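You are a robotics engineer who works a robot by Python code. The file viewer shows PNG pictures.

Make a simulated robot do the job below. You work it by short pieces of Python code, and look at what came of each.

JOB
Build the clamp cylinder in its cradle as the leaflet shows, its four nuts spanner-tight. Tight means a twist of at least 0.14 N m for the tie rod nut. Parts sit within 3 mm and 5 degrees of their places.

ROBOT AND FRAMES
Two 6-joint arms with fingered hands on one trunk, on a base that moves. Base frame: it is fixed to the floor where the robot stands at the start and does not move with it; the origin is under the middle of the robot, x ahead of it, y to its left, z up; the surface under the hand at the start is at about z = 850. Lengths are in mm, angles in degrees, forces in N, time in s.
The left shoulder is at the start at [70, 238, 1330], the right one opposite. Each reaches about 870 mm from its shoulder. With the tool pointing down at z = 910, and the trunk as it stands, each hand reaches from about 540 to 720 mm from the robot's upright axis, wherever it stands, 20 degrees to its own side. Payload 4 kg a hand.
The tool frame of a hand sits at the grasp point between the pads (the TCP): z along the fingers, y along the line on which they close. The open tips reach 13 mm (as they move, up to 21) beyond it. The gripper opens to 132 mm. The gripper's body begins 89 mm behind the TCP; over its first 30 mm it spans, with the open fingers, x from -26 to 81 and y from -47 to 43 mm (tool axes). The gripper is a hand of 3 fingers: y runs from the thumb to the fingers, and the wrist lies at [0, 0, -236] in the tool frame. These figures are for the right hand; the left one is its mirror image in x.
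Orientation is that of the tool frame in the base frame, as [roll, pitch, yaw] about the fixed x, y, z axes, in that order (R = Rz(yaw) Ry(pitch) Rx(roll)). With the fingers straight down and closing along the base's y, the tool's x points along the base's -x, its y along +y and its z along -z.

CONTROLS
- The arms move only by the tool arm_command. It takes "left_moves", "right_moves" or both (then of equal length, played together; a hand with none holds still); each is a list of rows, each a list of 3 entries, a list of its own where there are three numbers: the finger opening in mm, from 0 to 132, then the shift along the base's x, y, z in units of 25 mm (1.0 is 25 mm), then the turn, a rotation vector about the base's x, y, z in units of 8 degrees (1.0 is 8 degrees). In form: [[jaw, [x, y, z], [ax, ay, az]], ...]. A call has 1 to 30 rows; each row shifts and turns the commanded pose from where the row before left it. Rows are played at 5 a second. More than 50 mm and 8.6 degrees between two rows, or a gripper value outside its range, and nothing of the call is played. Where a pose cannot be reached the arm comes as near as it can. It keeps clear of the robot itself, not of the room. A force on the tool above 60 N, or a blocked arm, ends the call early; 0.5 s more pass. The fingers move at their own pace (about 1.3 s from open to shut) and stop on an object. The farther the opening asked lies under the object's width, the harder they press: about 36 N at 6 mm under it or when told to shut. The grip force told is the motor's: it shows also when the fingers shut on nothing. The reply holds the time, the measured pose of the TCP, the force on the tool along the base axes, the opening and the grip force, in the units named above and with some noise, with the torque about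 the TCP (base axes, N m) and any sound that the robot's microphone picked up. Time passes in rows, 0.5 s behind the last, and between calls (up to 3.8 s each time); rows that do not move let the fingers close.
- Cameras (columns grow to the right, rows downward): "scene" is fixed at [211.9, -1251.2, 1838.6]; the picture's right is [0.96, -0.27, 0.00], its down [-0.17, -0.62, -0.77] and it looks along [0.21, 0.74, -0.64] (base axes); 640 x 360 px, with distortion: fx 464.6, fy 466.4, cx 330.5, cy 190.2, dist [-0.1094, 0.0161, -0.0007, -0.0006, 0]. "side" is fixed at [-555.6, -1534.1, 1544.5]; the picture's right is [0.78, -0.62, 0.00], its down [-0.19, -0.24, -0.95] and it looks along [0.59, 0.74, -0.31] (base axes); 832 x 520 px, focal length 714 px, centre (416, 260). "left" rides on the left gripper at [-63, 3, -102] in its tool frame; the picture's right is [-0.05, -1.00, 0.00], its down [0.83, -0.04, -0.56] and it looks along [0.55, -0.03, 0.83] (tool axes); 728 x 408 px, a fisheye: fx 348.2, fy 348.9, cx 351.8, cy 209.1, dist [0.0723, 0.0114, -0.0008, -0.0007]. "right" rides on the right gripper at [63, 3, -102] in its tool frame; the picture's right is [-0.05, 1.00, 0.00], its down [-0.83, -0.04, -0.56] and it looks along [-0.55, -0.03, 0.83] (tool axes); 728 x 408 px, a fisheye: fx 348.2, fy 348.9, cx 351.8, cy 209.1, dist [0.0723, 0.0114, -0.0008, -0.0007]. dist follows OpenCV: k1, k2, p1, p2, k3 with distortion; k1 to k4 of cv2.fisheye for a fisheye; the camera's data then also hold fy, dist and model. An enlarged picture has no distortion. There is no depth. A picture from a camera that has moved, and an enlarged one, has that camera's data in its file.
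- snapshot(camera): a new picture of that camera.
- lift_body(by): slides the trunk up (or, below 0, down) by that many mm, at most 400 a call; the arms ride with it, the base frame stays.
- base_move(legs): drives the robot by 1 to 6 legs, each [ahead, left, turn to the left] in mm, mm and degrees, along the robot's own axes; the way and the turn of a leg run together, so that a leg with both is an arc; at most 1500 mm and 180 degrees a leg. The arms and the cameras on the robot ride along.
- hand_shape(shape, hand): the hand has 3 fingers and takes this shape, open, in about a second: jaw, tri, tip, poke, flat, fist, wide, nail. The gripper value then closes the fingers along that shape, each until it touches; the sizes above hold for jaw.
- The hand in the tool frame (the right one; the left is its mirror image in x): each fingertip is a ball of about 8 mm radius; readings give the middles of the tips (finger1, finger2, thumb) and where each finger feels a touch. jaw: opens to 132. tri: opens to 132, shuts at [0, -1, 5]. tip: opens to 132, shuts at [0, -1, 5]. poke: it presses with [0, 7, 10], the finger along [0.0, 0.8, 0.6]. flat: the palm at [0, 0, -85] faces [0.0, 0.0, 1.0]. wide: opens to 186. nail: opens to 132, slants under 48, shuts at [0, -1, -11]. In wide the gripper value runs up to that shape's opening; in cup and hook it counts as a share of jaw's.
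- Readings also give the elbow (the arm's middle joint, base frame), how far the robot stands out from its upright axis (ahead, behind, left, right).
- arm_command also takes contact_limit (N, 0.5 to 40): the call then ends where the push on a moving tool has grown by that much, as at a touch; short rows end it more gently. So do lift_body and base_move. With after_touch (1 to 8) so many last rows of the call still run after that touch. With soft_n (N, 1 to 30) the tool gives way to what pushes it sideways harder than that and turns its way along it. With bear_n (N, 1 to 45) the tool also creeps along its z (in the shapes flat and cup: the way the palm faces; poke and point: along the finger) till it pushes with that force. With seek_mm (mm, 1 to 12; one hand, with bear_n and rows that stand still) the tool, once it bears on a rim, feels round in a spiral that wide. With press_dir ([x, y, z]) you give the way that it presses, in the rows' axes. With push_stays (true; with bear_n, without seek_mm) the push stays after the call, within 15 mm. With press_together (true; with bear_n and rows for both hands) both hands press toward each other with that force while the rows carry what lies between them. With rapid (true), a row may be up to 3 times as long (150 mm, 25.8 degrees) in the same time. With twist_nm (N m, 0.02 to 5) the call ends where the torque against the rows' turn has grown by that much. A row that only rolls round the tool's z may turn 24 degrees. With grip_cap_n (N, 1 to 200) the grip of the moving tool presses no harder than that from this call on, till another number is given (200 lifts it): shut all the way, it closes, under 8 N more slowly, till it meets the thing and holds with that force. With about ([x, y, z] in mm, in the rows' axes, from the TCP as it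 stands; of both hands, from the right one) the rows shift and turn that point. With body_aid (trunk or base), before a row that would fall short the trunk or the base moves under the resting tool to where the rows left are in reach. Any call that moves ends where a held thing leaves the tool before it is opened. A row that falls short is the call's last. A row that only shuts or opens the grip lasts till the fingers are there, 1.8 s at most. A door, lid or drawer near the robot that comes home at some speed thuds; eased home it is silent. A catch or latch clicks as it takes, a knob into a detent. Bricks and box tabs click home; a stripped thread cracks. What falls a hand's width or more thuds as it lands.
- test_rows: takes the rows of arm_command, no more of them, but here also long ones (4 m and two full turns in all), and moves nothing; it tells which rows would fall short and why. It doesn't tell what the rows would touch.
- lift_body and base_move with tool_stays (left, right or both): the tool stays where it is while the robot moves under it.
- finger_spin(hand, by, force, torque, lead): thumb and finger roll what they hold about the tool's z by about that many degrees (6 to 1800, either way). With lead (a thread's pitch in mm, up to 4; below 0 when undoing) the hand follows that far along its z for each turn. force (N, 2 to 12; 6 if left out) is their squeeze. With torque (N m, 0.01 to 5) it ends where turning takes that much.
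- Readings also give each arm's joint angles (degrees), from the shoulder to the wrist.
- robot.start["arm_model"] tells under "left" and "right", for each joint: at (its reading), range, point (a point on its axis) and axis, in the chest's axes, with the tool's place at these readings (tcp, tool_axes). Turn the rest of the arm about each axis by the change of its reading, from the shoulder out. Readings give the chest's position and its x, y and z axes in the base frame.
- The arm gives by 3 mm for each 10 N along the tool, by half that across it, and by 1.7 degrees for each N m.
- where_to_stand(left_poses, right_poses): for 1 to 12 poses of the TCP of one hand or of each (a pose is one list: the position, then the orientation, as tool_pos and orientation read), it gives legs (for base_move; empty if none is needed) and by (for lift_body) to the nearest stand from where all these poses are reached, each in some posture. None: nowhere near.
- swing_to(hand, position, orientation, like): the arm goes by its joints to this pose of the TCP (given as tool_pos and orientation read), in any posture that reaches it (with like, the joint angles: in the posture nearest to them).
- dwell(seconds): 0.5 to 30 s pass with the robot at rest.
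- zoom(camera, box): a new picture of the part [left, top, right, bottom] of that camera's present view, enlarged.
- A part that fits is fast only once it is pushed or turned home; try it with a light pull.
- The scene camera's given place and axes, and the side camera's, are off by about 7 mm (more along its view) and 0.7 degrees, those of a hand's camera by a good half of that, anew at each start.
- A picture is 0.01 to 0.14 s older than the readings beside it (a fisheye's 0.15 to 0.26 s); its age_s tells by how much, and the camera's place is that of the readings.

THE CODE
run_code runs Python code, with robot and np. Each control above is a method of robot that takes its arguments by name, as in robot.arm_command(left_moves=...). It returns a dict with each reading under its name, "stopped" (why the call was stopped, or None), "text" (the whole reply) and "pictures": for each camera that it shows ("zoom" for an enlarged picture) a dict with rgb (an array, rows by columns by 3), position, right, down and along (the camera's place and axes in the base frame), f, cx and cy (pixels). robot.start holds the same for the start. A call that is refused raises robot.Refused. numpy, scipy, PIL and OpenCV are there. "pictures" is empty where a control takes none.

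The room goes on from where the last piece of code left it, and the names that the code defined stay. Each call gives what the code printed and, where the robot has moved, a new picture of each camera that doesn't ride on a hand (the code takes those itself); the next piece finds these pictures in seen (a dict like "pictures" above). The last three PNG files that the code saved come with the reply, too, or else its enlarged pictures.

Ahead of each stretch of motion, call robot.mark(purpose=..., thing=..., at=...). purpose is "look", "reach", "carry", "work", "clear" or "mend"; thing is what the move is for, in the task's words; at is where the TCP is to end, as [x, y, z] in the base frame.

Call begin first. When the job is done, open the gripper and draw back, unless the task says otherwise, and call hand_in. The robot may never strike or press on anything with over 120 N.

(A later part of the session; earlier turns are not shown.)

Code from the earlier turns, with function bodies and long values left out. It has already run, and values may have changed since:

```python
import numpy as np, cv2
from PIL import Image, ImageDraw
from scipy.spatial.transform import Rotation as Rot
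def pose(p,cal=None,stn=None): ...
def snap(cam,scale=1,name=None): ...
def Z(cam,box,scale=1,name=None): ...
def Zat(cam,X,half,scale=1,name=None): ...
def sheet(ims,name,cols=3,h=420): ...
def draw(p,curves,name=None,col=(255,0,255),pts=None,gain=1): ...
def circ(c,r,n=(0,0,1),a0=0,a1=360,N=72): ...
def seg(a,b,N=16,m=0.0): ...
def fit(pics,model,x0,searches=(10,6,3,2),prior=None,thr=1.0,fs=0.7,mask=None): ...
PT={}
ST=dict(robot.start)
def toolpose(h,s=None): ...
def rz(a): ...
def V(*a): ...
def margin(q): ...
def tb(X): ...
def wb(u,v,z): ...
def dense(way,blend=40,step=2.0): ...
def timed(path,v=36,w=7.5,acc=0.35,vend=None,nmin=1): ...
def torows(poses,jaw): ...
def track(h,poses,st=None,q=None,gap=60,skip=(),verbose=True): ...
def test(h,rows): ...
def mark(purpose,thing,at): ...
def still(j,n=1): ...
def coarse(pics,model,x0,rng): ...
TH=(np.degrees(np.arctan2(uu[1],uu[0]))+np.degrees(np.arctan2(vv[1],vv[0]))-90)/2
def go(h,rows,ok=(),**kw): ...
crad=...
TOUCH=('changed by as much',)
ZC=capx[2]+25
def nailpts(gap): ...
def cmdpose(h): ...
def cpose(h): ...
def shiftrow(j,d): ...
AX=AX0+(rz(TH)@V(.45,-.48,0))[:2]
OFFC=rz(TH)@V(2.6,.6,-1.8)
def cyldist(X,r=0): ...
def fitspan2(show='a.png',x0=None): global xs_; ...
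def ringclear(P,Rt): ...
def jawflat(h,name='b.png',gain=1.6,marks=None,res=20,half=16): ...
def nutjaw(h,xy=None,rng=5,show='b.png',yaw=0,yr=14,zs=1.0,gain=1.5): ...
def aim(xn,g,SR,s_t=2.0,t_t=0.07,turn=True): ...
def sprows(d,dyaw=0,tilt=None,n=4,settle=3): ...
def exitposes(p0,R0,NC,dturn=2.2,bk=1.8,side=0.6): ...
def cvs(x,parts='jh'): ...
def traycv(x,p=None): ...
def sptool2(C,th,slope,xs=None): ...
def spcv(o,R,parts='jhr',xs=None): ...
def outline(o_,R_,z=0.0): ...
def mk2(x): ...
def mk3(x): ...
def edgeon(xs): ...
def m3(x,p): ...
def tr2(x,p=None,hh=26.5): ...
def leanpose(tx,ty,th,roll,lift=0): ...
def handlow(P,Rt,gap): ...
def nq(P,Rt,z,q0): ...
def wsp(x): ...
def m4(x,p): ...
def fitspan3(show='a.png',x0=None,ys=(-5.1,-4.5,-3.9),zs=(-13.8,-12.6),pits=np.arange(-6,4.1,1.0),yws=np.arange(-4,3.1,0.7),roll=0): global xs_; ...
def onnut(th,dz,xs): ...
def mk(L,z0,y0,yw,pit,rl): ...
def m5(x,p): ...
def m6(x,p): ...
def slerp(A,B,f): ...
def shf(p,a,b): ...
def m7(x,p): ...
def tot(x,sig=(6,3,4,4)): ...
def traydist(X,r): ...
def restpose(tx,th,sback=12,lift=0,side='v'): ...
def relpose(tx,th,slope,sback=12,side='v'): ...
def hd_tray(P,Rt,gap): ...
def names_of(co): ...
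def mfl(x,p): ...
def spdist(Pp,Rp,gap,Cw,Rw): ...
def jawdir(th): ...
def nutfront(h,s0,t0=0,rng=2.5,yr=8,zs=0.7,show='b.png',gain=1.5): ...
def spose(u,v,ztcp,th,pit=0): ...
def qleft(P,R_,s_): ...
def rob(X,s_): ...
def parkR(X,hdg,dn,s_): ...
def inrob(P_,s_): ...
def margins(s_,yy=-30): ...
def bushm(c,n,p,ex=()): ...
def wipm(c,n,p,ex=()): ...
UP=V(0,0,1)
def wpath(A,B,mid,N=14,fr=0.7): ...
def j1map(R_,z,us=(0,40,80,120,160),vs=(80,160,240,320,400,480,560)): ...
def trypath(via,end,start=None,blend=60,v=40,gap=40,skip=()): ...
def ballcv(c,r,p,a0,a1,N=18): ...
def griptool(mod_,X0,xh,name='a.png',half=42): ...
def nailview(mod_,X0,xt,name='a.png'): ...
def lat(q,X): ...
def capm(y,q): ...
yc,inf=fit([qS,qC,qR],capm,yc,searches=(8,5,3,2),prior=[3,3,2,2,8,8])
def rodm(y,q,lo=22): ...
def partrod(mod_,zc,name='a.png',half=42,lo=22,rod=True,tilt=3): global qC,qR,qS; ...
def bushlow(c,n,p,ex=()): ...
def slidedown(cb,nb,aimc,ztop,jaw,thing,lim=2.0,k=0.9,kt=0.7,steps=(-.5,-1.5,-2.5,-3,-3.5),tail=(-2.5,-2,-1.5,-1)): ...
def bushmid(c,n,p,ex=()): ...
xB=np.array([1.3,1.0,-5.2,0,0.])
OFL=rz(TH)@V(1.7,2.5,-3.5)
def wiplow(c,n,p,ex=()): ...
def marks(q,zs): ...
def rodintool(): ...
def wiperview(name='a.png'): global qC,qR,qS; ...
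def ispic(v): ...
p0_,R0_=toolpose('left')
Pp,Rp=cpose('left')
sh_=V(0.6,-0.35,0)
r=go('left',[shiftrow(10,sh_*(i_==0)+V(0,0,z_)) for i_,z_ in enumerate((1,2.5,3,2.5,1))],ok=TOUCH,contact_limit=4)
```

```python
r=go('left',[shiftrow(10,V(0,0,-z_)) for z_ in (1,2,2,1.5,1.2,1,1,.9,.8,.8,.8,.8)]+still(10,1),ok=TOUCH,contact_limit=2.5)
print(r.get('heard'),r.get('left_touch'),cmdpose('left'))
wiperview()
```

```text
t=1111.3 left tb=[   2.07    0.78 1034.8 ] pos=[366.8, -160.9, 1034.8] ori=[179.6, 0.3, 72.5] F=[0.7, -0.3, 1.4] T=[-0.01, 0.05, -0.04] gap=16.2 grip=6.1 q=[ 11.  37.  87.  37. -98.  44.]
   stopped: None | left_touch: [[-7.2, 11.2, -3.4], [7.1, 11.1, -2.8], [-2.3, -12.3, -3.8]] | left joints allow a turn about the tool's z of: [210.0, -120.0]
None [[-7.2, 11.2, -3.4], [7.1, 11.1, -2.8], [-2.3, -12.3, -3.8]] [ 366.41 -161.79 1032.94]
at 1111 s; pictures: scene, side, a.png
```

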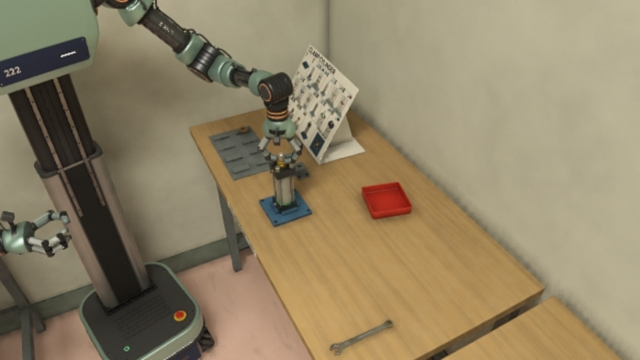

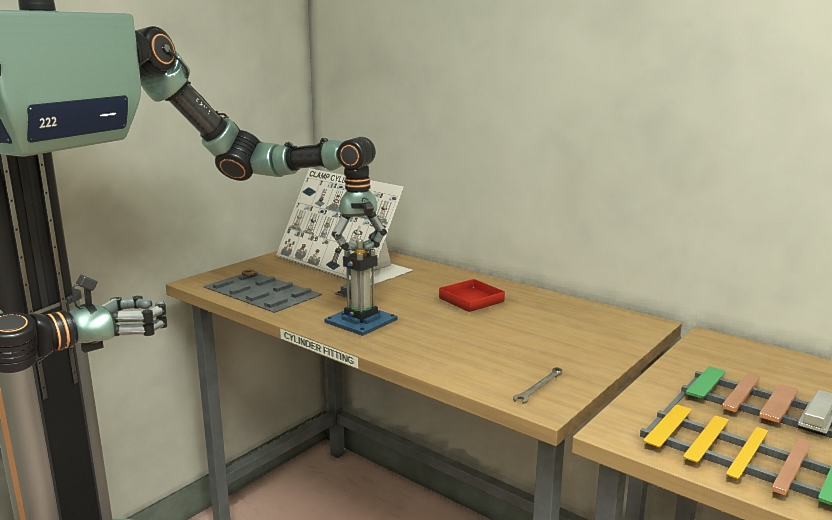

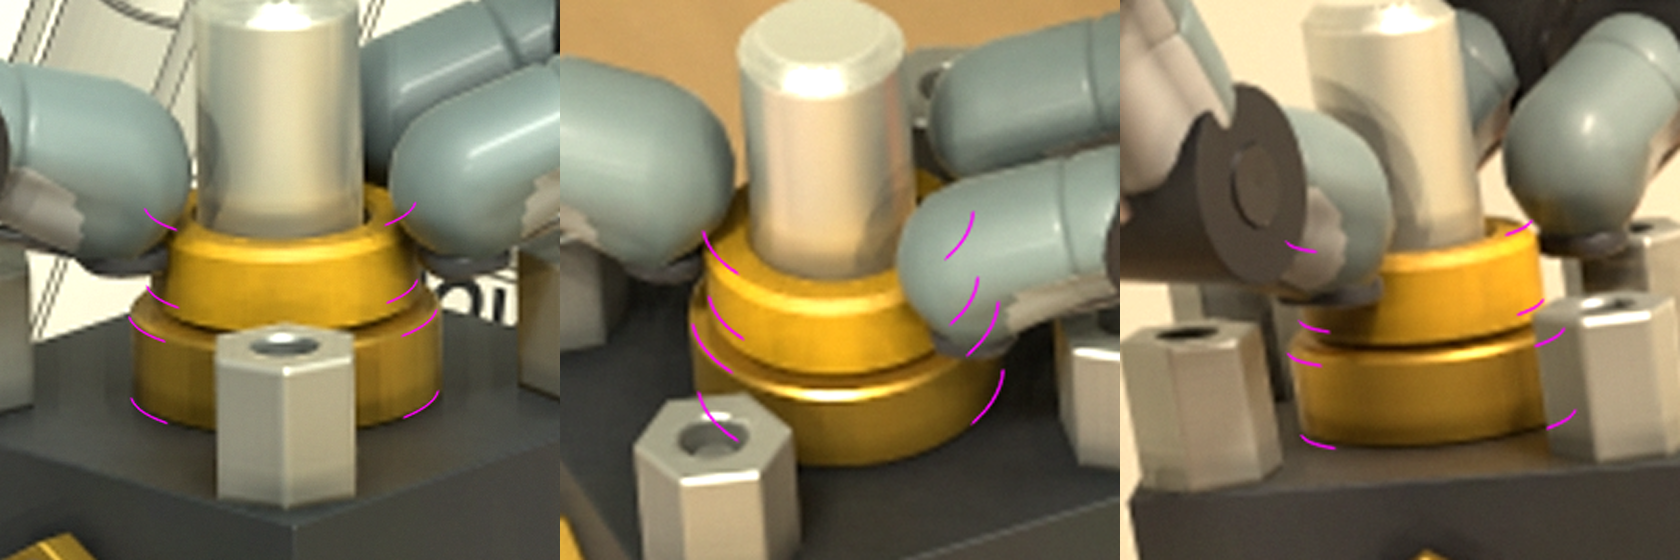

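```python
Pp,Rp=cpose('left')
Re=Rot.from_rotvec(rz(TH)@V(0.35,-0.94,0)*-0*1,degrees=True).as_matrix()@Rp
Pe=wb(-165,-45,1095)
st0=(Pp+V(0,0,2),Rp)
ps=timed(dense([st0,(Pp+V(0,0,60),Rp),(Pe,Re)],[14]),v=30,acc=.2,vend=.2); Q=track('left',ps,gap=80,skip=('cage','prod','nuts'))
jw_=np.interp([p_[2]-Pp[2]+np.linalg.norm((p_-Pp)[:2]) for p_,_ in ps[1:]],[0,10,45,120],[26,30,48,90])
S_=lambda g_:nailpts(g_)*V(-1,1,1,1)
print('fingers',np.round([cyldist(p_+OFFC-OFL+S_(g_)[:,:3]@R_.T,S_(g_)[:,3]) for (p_,R_),g_ in zip(ps[1:],jw_)]).astype(int))
rows=[shiftrow(18,V(0,0,1)),shiftrow(23,V(0,0,1)),shiftrow(25,V(0,0,0))]+torows(ps,list(jw_)); test('left',rows)
if Q is not None and min(margin(q_) for q_ in Q)>1:
    mark('clear','let go of the wiper ring and draw back',Pe)
    r=go('left',rows,ok=()); print(r.get('heard'))
    wiperview()
```

```text
12 rows; q min [  12.   10.   86.   11. -120.   43.] max [ 15.  40. 105.  40. -98.  51.] end [  15.   10.  105.   11. -120.   48.] margin -5.0 max step 5.1 clear (190, 'holder/finger')
fingers [  6   9  20  37  35  39  51  68  82  91  98 103]
  test: left hand would fall short: row 11, 12, 13, 15 (row 11: joint 5 at its end (1 is at the shoulder); short by 10.0 mm and 0.0 degrees; no clear posture reaches the last pose from here; it does with the base -100.0 mm ahead and 0.0 to the left; it does with the tool turned by [-5.0, -14.0, 0.0] degrees about the base axes; with body_aid the robot looks for a place from which the rows are in reach)
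left fingertips at the last pose, as now bent (base frame): [[225.0, -258.0, 1105.0], [232.0, -235.0, 1105.0], [196.0, -236.0, 1107.0]]
at 1111 s; pictures: scene, side
```

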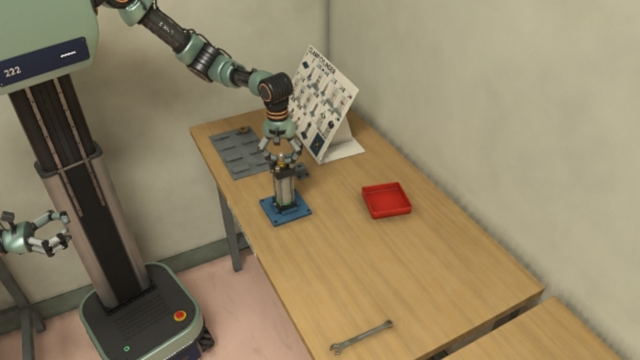

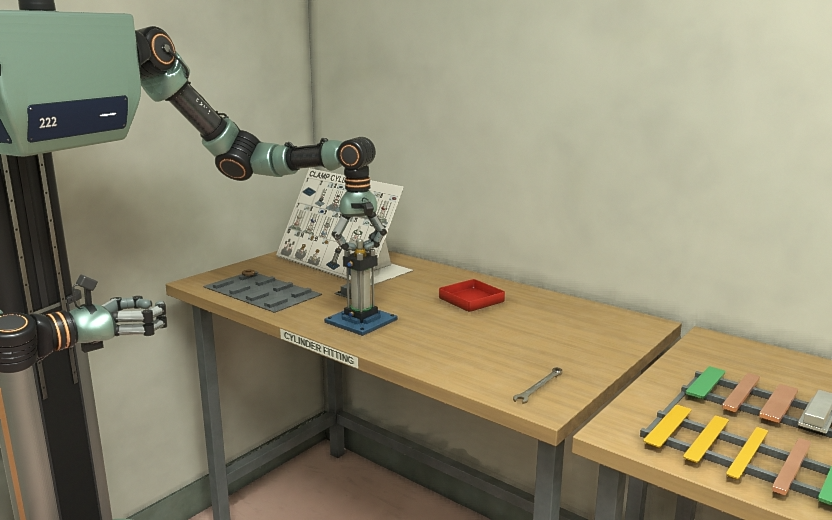

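```python
dirf=rz(TH-70)@V(1,0,0); axf=np.cross(V(0,0,-1),dirf)
Re=Rot.from_rotvec(axf*26,degrees=True).as_matrix()@Rp; print(rz(-TH)@Re[:,2])
Pe=wb(-185,-70,1100)
ps=timed(dense([st0,(Pp+V(0,0,60),Rp),(Pe,Re)],[14]),v=30,acc=.2,vend=.2); Q=track('left',ps,gap=80,skip=('prod','nuts'))
jw_=np.interp([p_[2]-Pp[2]+np.linalg.norm((p_-Pp)[:2]) for p_,_ in ps[1:]],[0,10,45,120],[26,30,48,90])
print('fingers',np.round([cyldist(p_+OFFC-OFL+S_(g_)[:,:3]@R_.T,S_(g_)[:,3]) for (p_,R_),g_ in zip(ps[1:],jw_)]).astype(int))
rows=[shiftrow(18,V(0,0,1)),shiftrow(23,V(0,0,1)),shiftrow(25,V(0,0,0))]+torows(ps,list(jw_))
t_=robot.test_rows(left_moves=rows); print(t_['text'][:200])
if Q is not None and min(margin(q_) for q_ in Q)>1 and 'every row is in reach' in t_['text']:
    mark('clear','let go of the wiper ring and draw back',Pe)
    r=go('left',rows,ok=()); print(r.get('heard'))
    wiperview()
```

```text
[ 0.15 -0.42 -0.89]
  13 rows; q min [   0.    4.   86.    1. -105.   43.] max [ 13.  40. 121.  41. -95.  55.] end [  0.   4. 121.   1. -95.  46.] margin 10.1 max step 7.0 clear (0, 'cage/finger')
fingers [  6   9  20  37  38  45  59  79  97 113 125 134 139]
every row is in reach
left fingertips at the last pose, as now bent (base frame): [[207.0, -281.0, 1118.0], [215.0, -259.0, 1111.0], [180.0, -262.0, 1104.0]]
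t=1115.9 left tb=[-185.01  -70.1  1099.1 ] pos=[199.5, -270.6, 1099.1] ori=[159.1, 16.4, 69.5] F=[0.2, -0.5, -0.9] T=[-0.01, 0.02, 0.02] gap=88.8 grip=0.1 q=[ -0.   4. 122.   1. -95.  47.]
   stopped: None | left joints allow a turn about the tool's z of: [220.0, -120.0]
None
at 1116 s; pictures: scene, side, a.png
```

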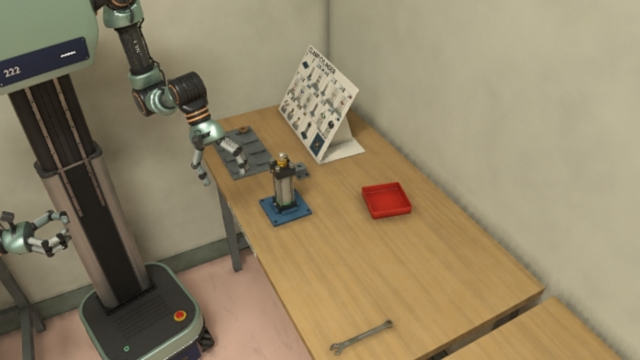

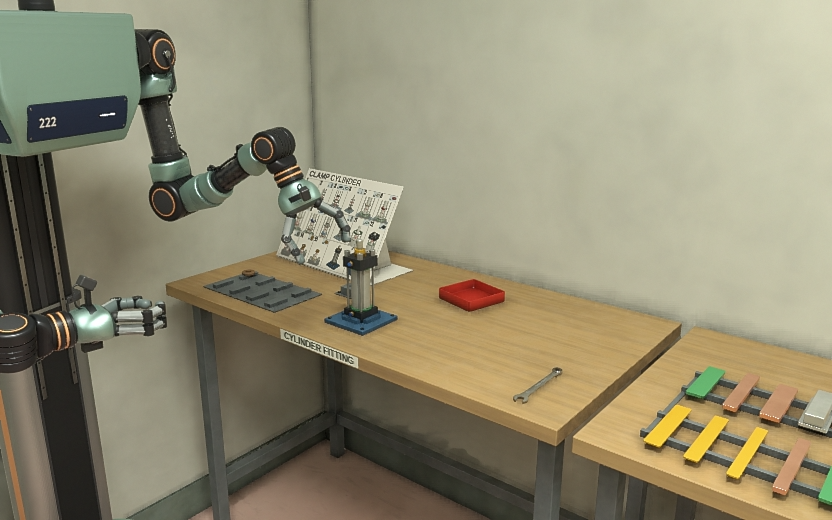

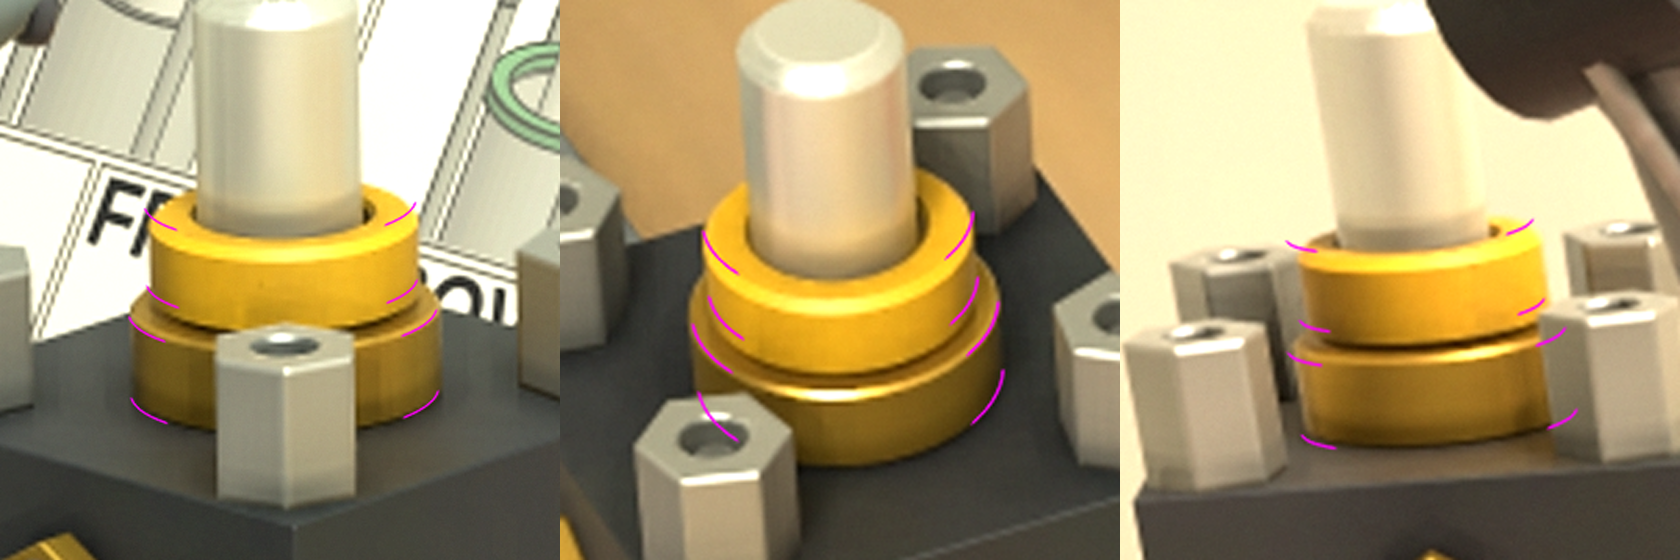

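```python
snap('right'); snap('left')
cB=V(AX[0],AX[1],880)
qS=Zat('side',cB,78); qC=Zat('scene',cB,82); qR=Zat('right',cB,85)
scr=np.array([PT[k_] for k_ in('cNL','cNR','cFL','cFR')]); cc_=scr.mean(0); e_=(scr[2]+scr[3]-scr[0]-scr[1]); yawC=np.degrees(np.arctan2(e_[1],e_[0]))
print('cradle centre',tb(cc_),'yaw',yawC-TH,'crad',crad)
def basem(y,q):
    off=(lat(q,cB)*y[4]+UP*y[5]) if q is qR else 0
    c=V(cc_[0],cc_[1],ZC)+rz(TH)@y[:3]+off; oc=pose(q)[0]; Rc_=rz(yawC+y[3])
    K=[c+Rc_@V(a*29.9,b*29.9,0) for a,b in((-1,-1),(1,-1),(1,1),(-1,1))]; cv=[]
    vis=[((K[i]+K[(i+1)%4])/2-c)@(oc-c)>0 for i in range(4)]
    for i in range(4):
        if vis[i]: cv.append(seg(K[i],K[(i+1)%4],20,.06))
        if vis[i] or vis[i-1]: cv.append(seg(K[i],K[i]-UP*20,10,.1))
    return cv+[circ(PT[k_]+off,4.2,N=16) for k_ in(('cNL','cNR','cFR') if q is not qR else ('cNL','cNR','cFR','cFL'))]
yb_=np.zeros(6); yb_[4:]=yc[4:]
yb_=coarse([qR],basem,yb_,{4:(6,.6),5:(6,.6)})
yb_,inf=fit([qS,qC,qR],basem,yb_,searches=(6,4,3,2),prior=[3,3,2,3,6,6]); print('base cap - cradle centre (u,v,z,yaw)',yb_[:4],inf['med'])
sheet([draw(q,basem(yb_,q),gain=1.3) for q in(qS,qC,qR)],'a.png',3,420)
cA=V(AX[0],AX[1],1020); qS=Zat('side',cA,48); qC=Zat('scene',cA,48); qR=Zat('right',cA,48)
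yc2,inf=fit([qS,qC,qR],capm,yc.copy(),searches=(8,5,3,2),prior=[3,3,2,2,8,8])
print('top cap - cradle centre',rz(-TH)@(V(AX[0],AX[1],0)+rz(TH)@V(yc2[0],yc2[1],0)-V(cc_[0],cc_[1],0)),'yaw',yc2[3]+TH-yawC)
a=Z('side',(160,160,600,435),1,'b.png'); b=Z('scene',(185,30,485,360),1,'c.png')
```

```text
cradle centre [ -0.01  -0.57 868.43] yaw 0.023102744982475443 crad [ 365.38 -162.67   12.52  875.8    42.43   25.95   31.9    64.56  865.1 ]
base cap - cradle centre (u,v,z,yaw) [ 0.08 -0.47  0.1  -0.85] 0.45257395321621957
top cap - cradle centre [1.17 0.18 0.  ] yaw -0.811040262525978
at 1116 s; pictures: a.png, b.png, c.png
```

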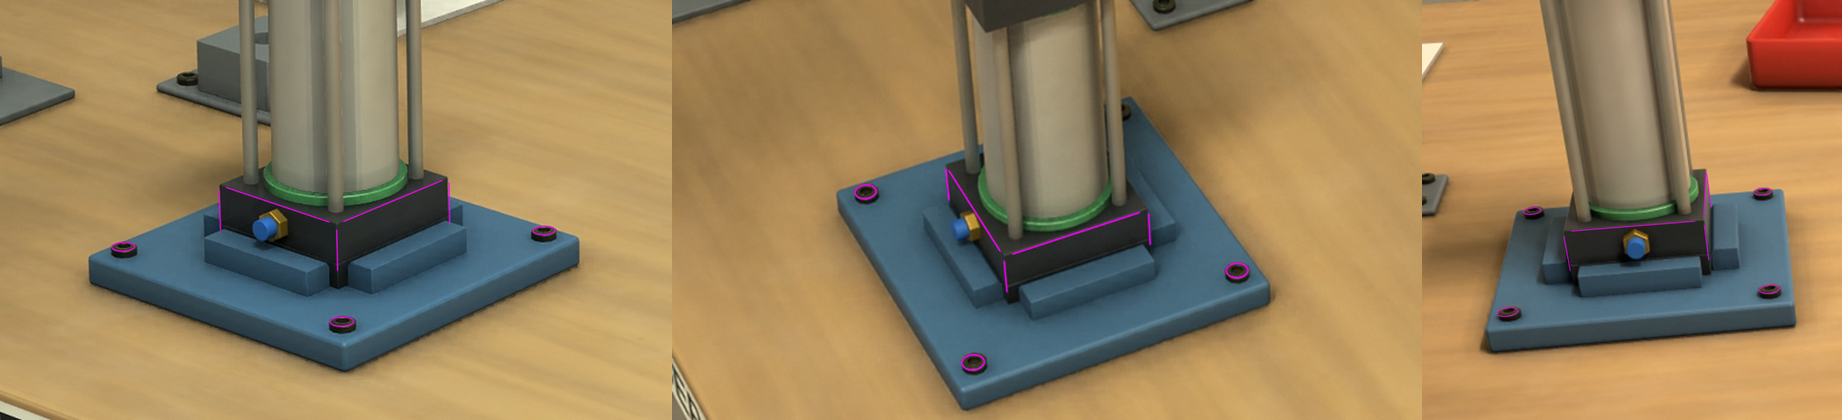

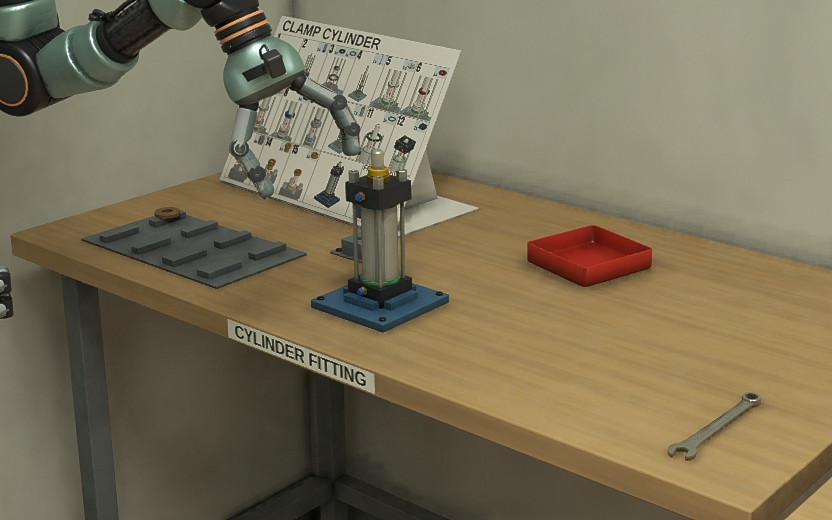

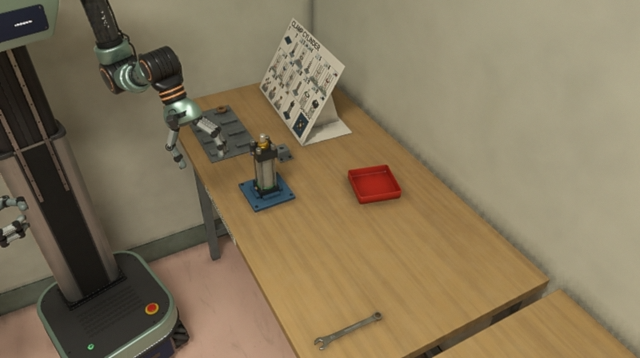

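```python
s0=robot.start['pictures']; n1=snap('side'); n2=snap('scene')
A1=np.hstack([s0['side']['rgb'][150:450,150:700],n1['rgb'][150:450,150:700]])
A2_=np.hstack([s0['scene']['rgb'][30:360,60:610],n2['rgb'][30:360,60:610]])
Image.fromarray(cv2.resize(np.vstack([A1,A2_]).astype(np.uint8),None,fx=1.4,fy=1.4,interpolation=cv2.INTER_CUBIC)).save('a.png')
```

```text
at 1116 s; pictures: a.png
```

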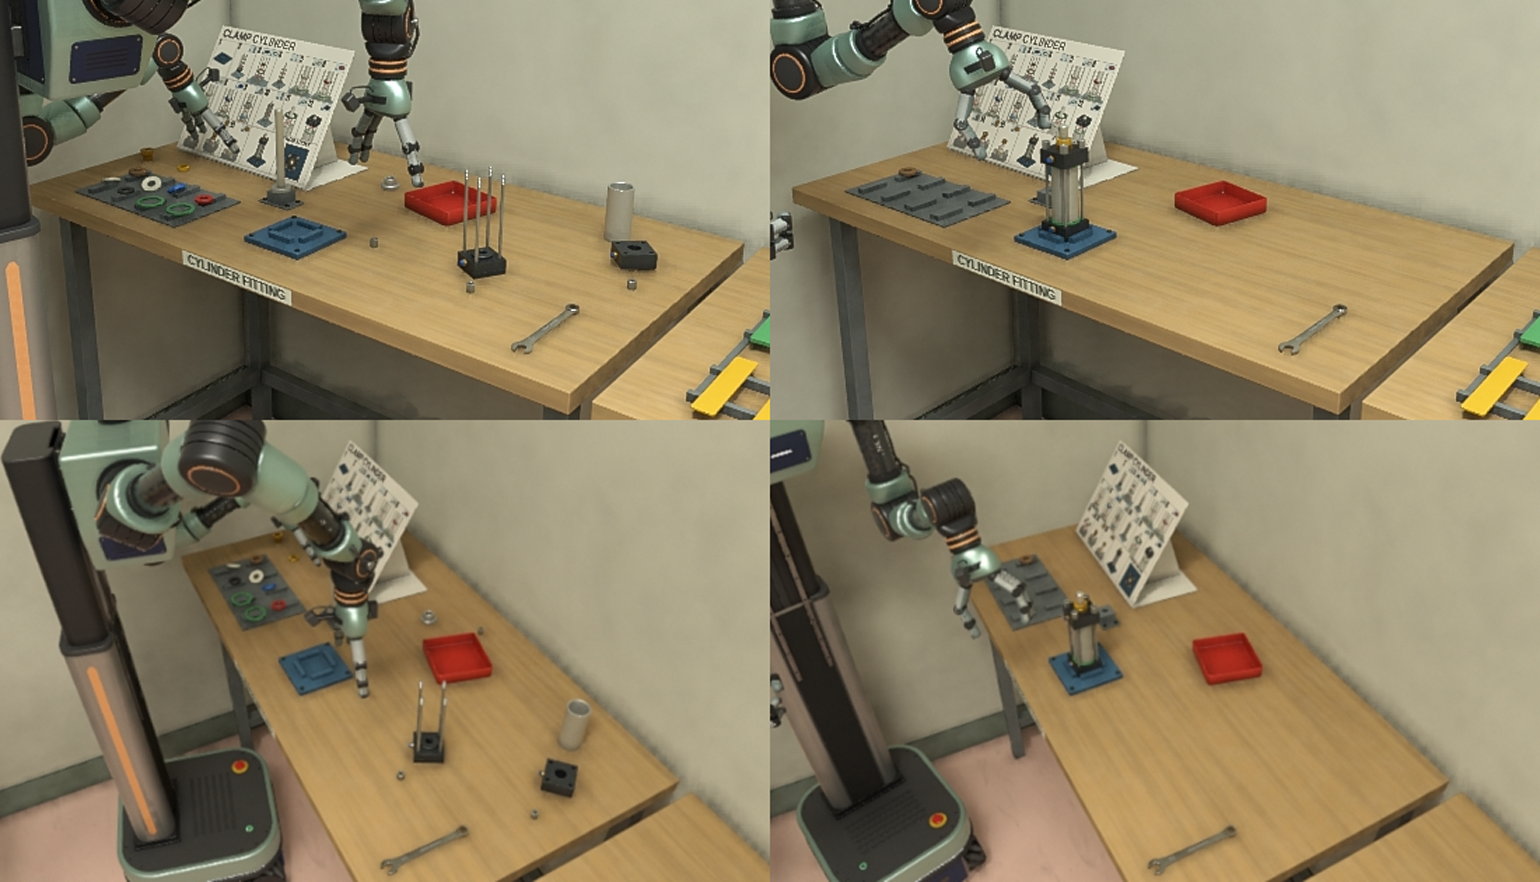

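Request:
hand_in()

```text
Handed in.
```

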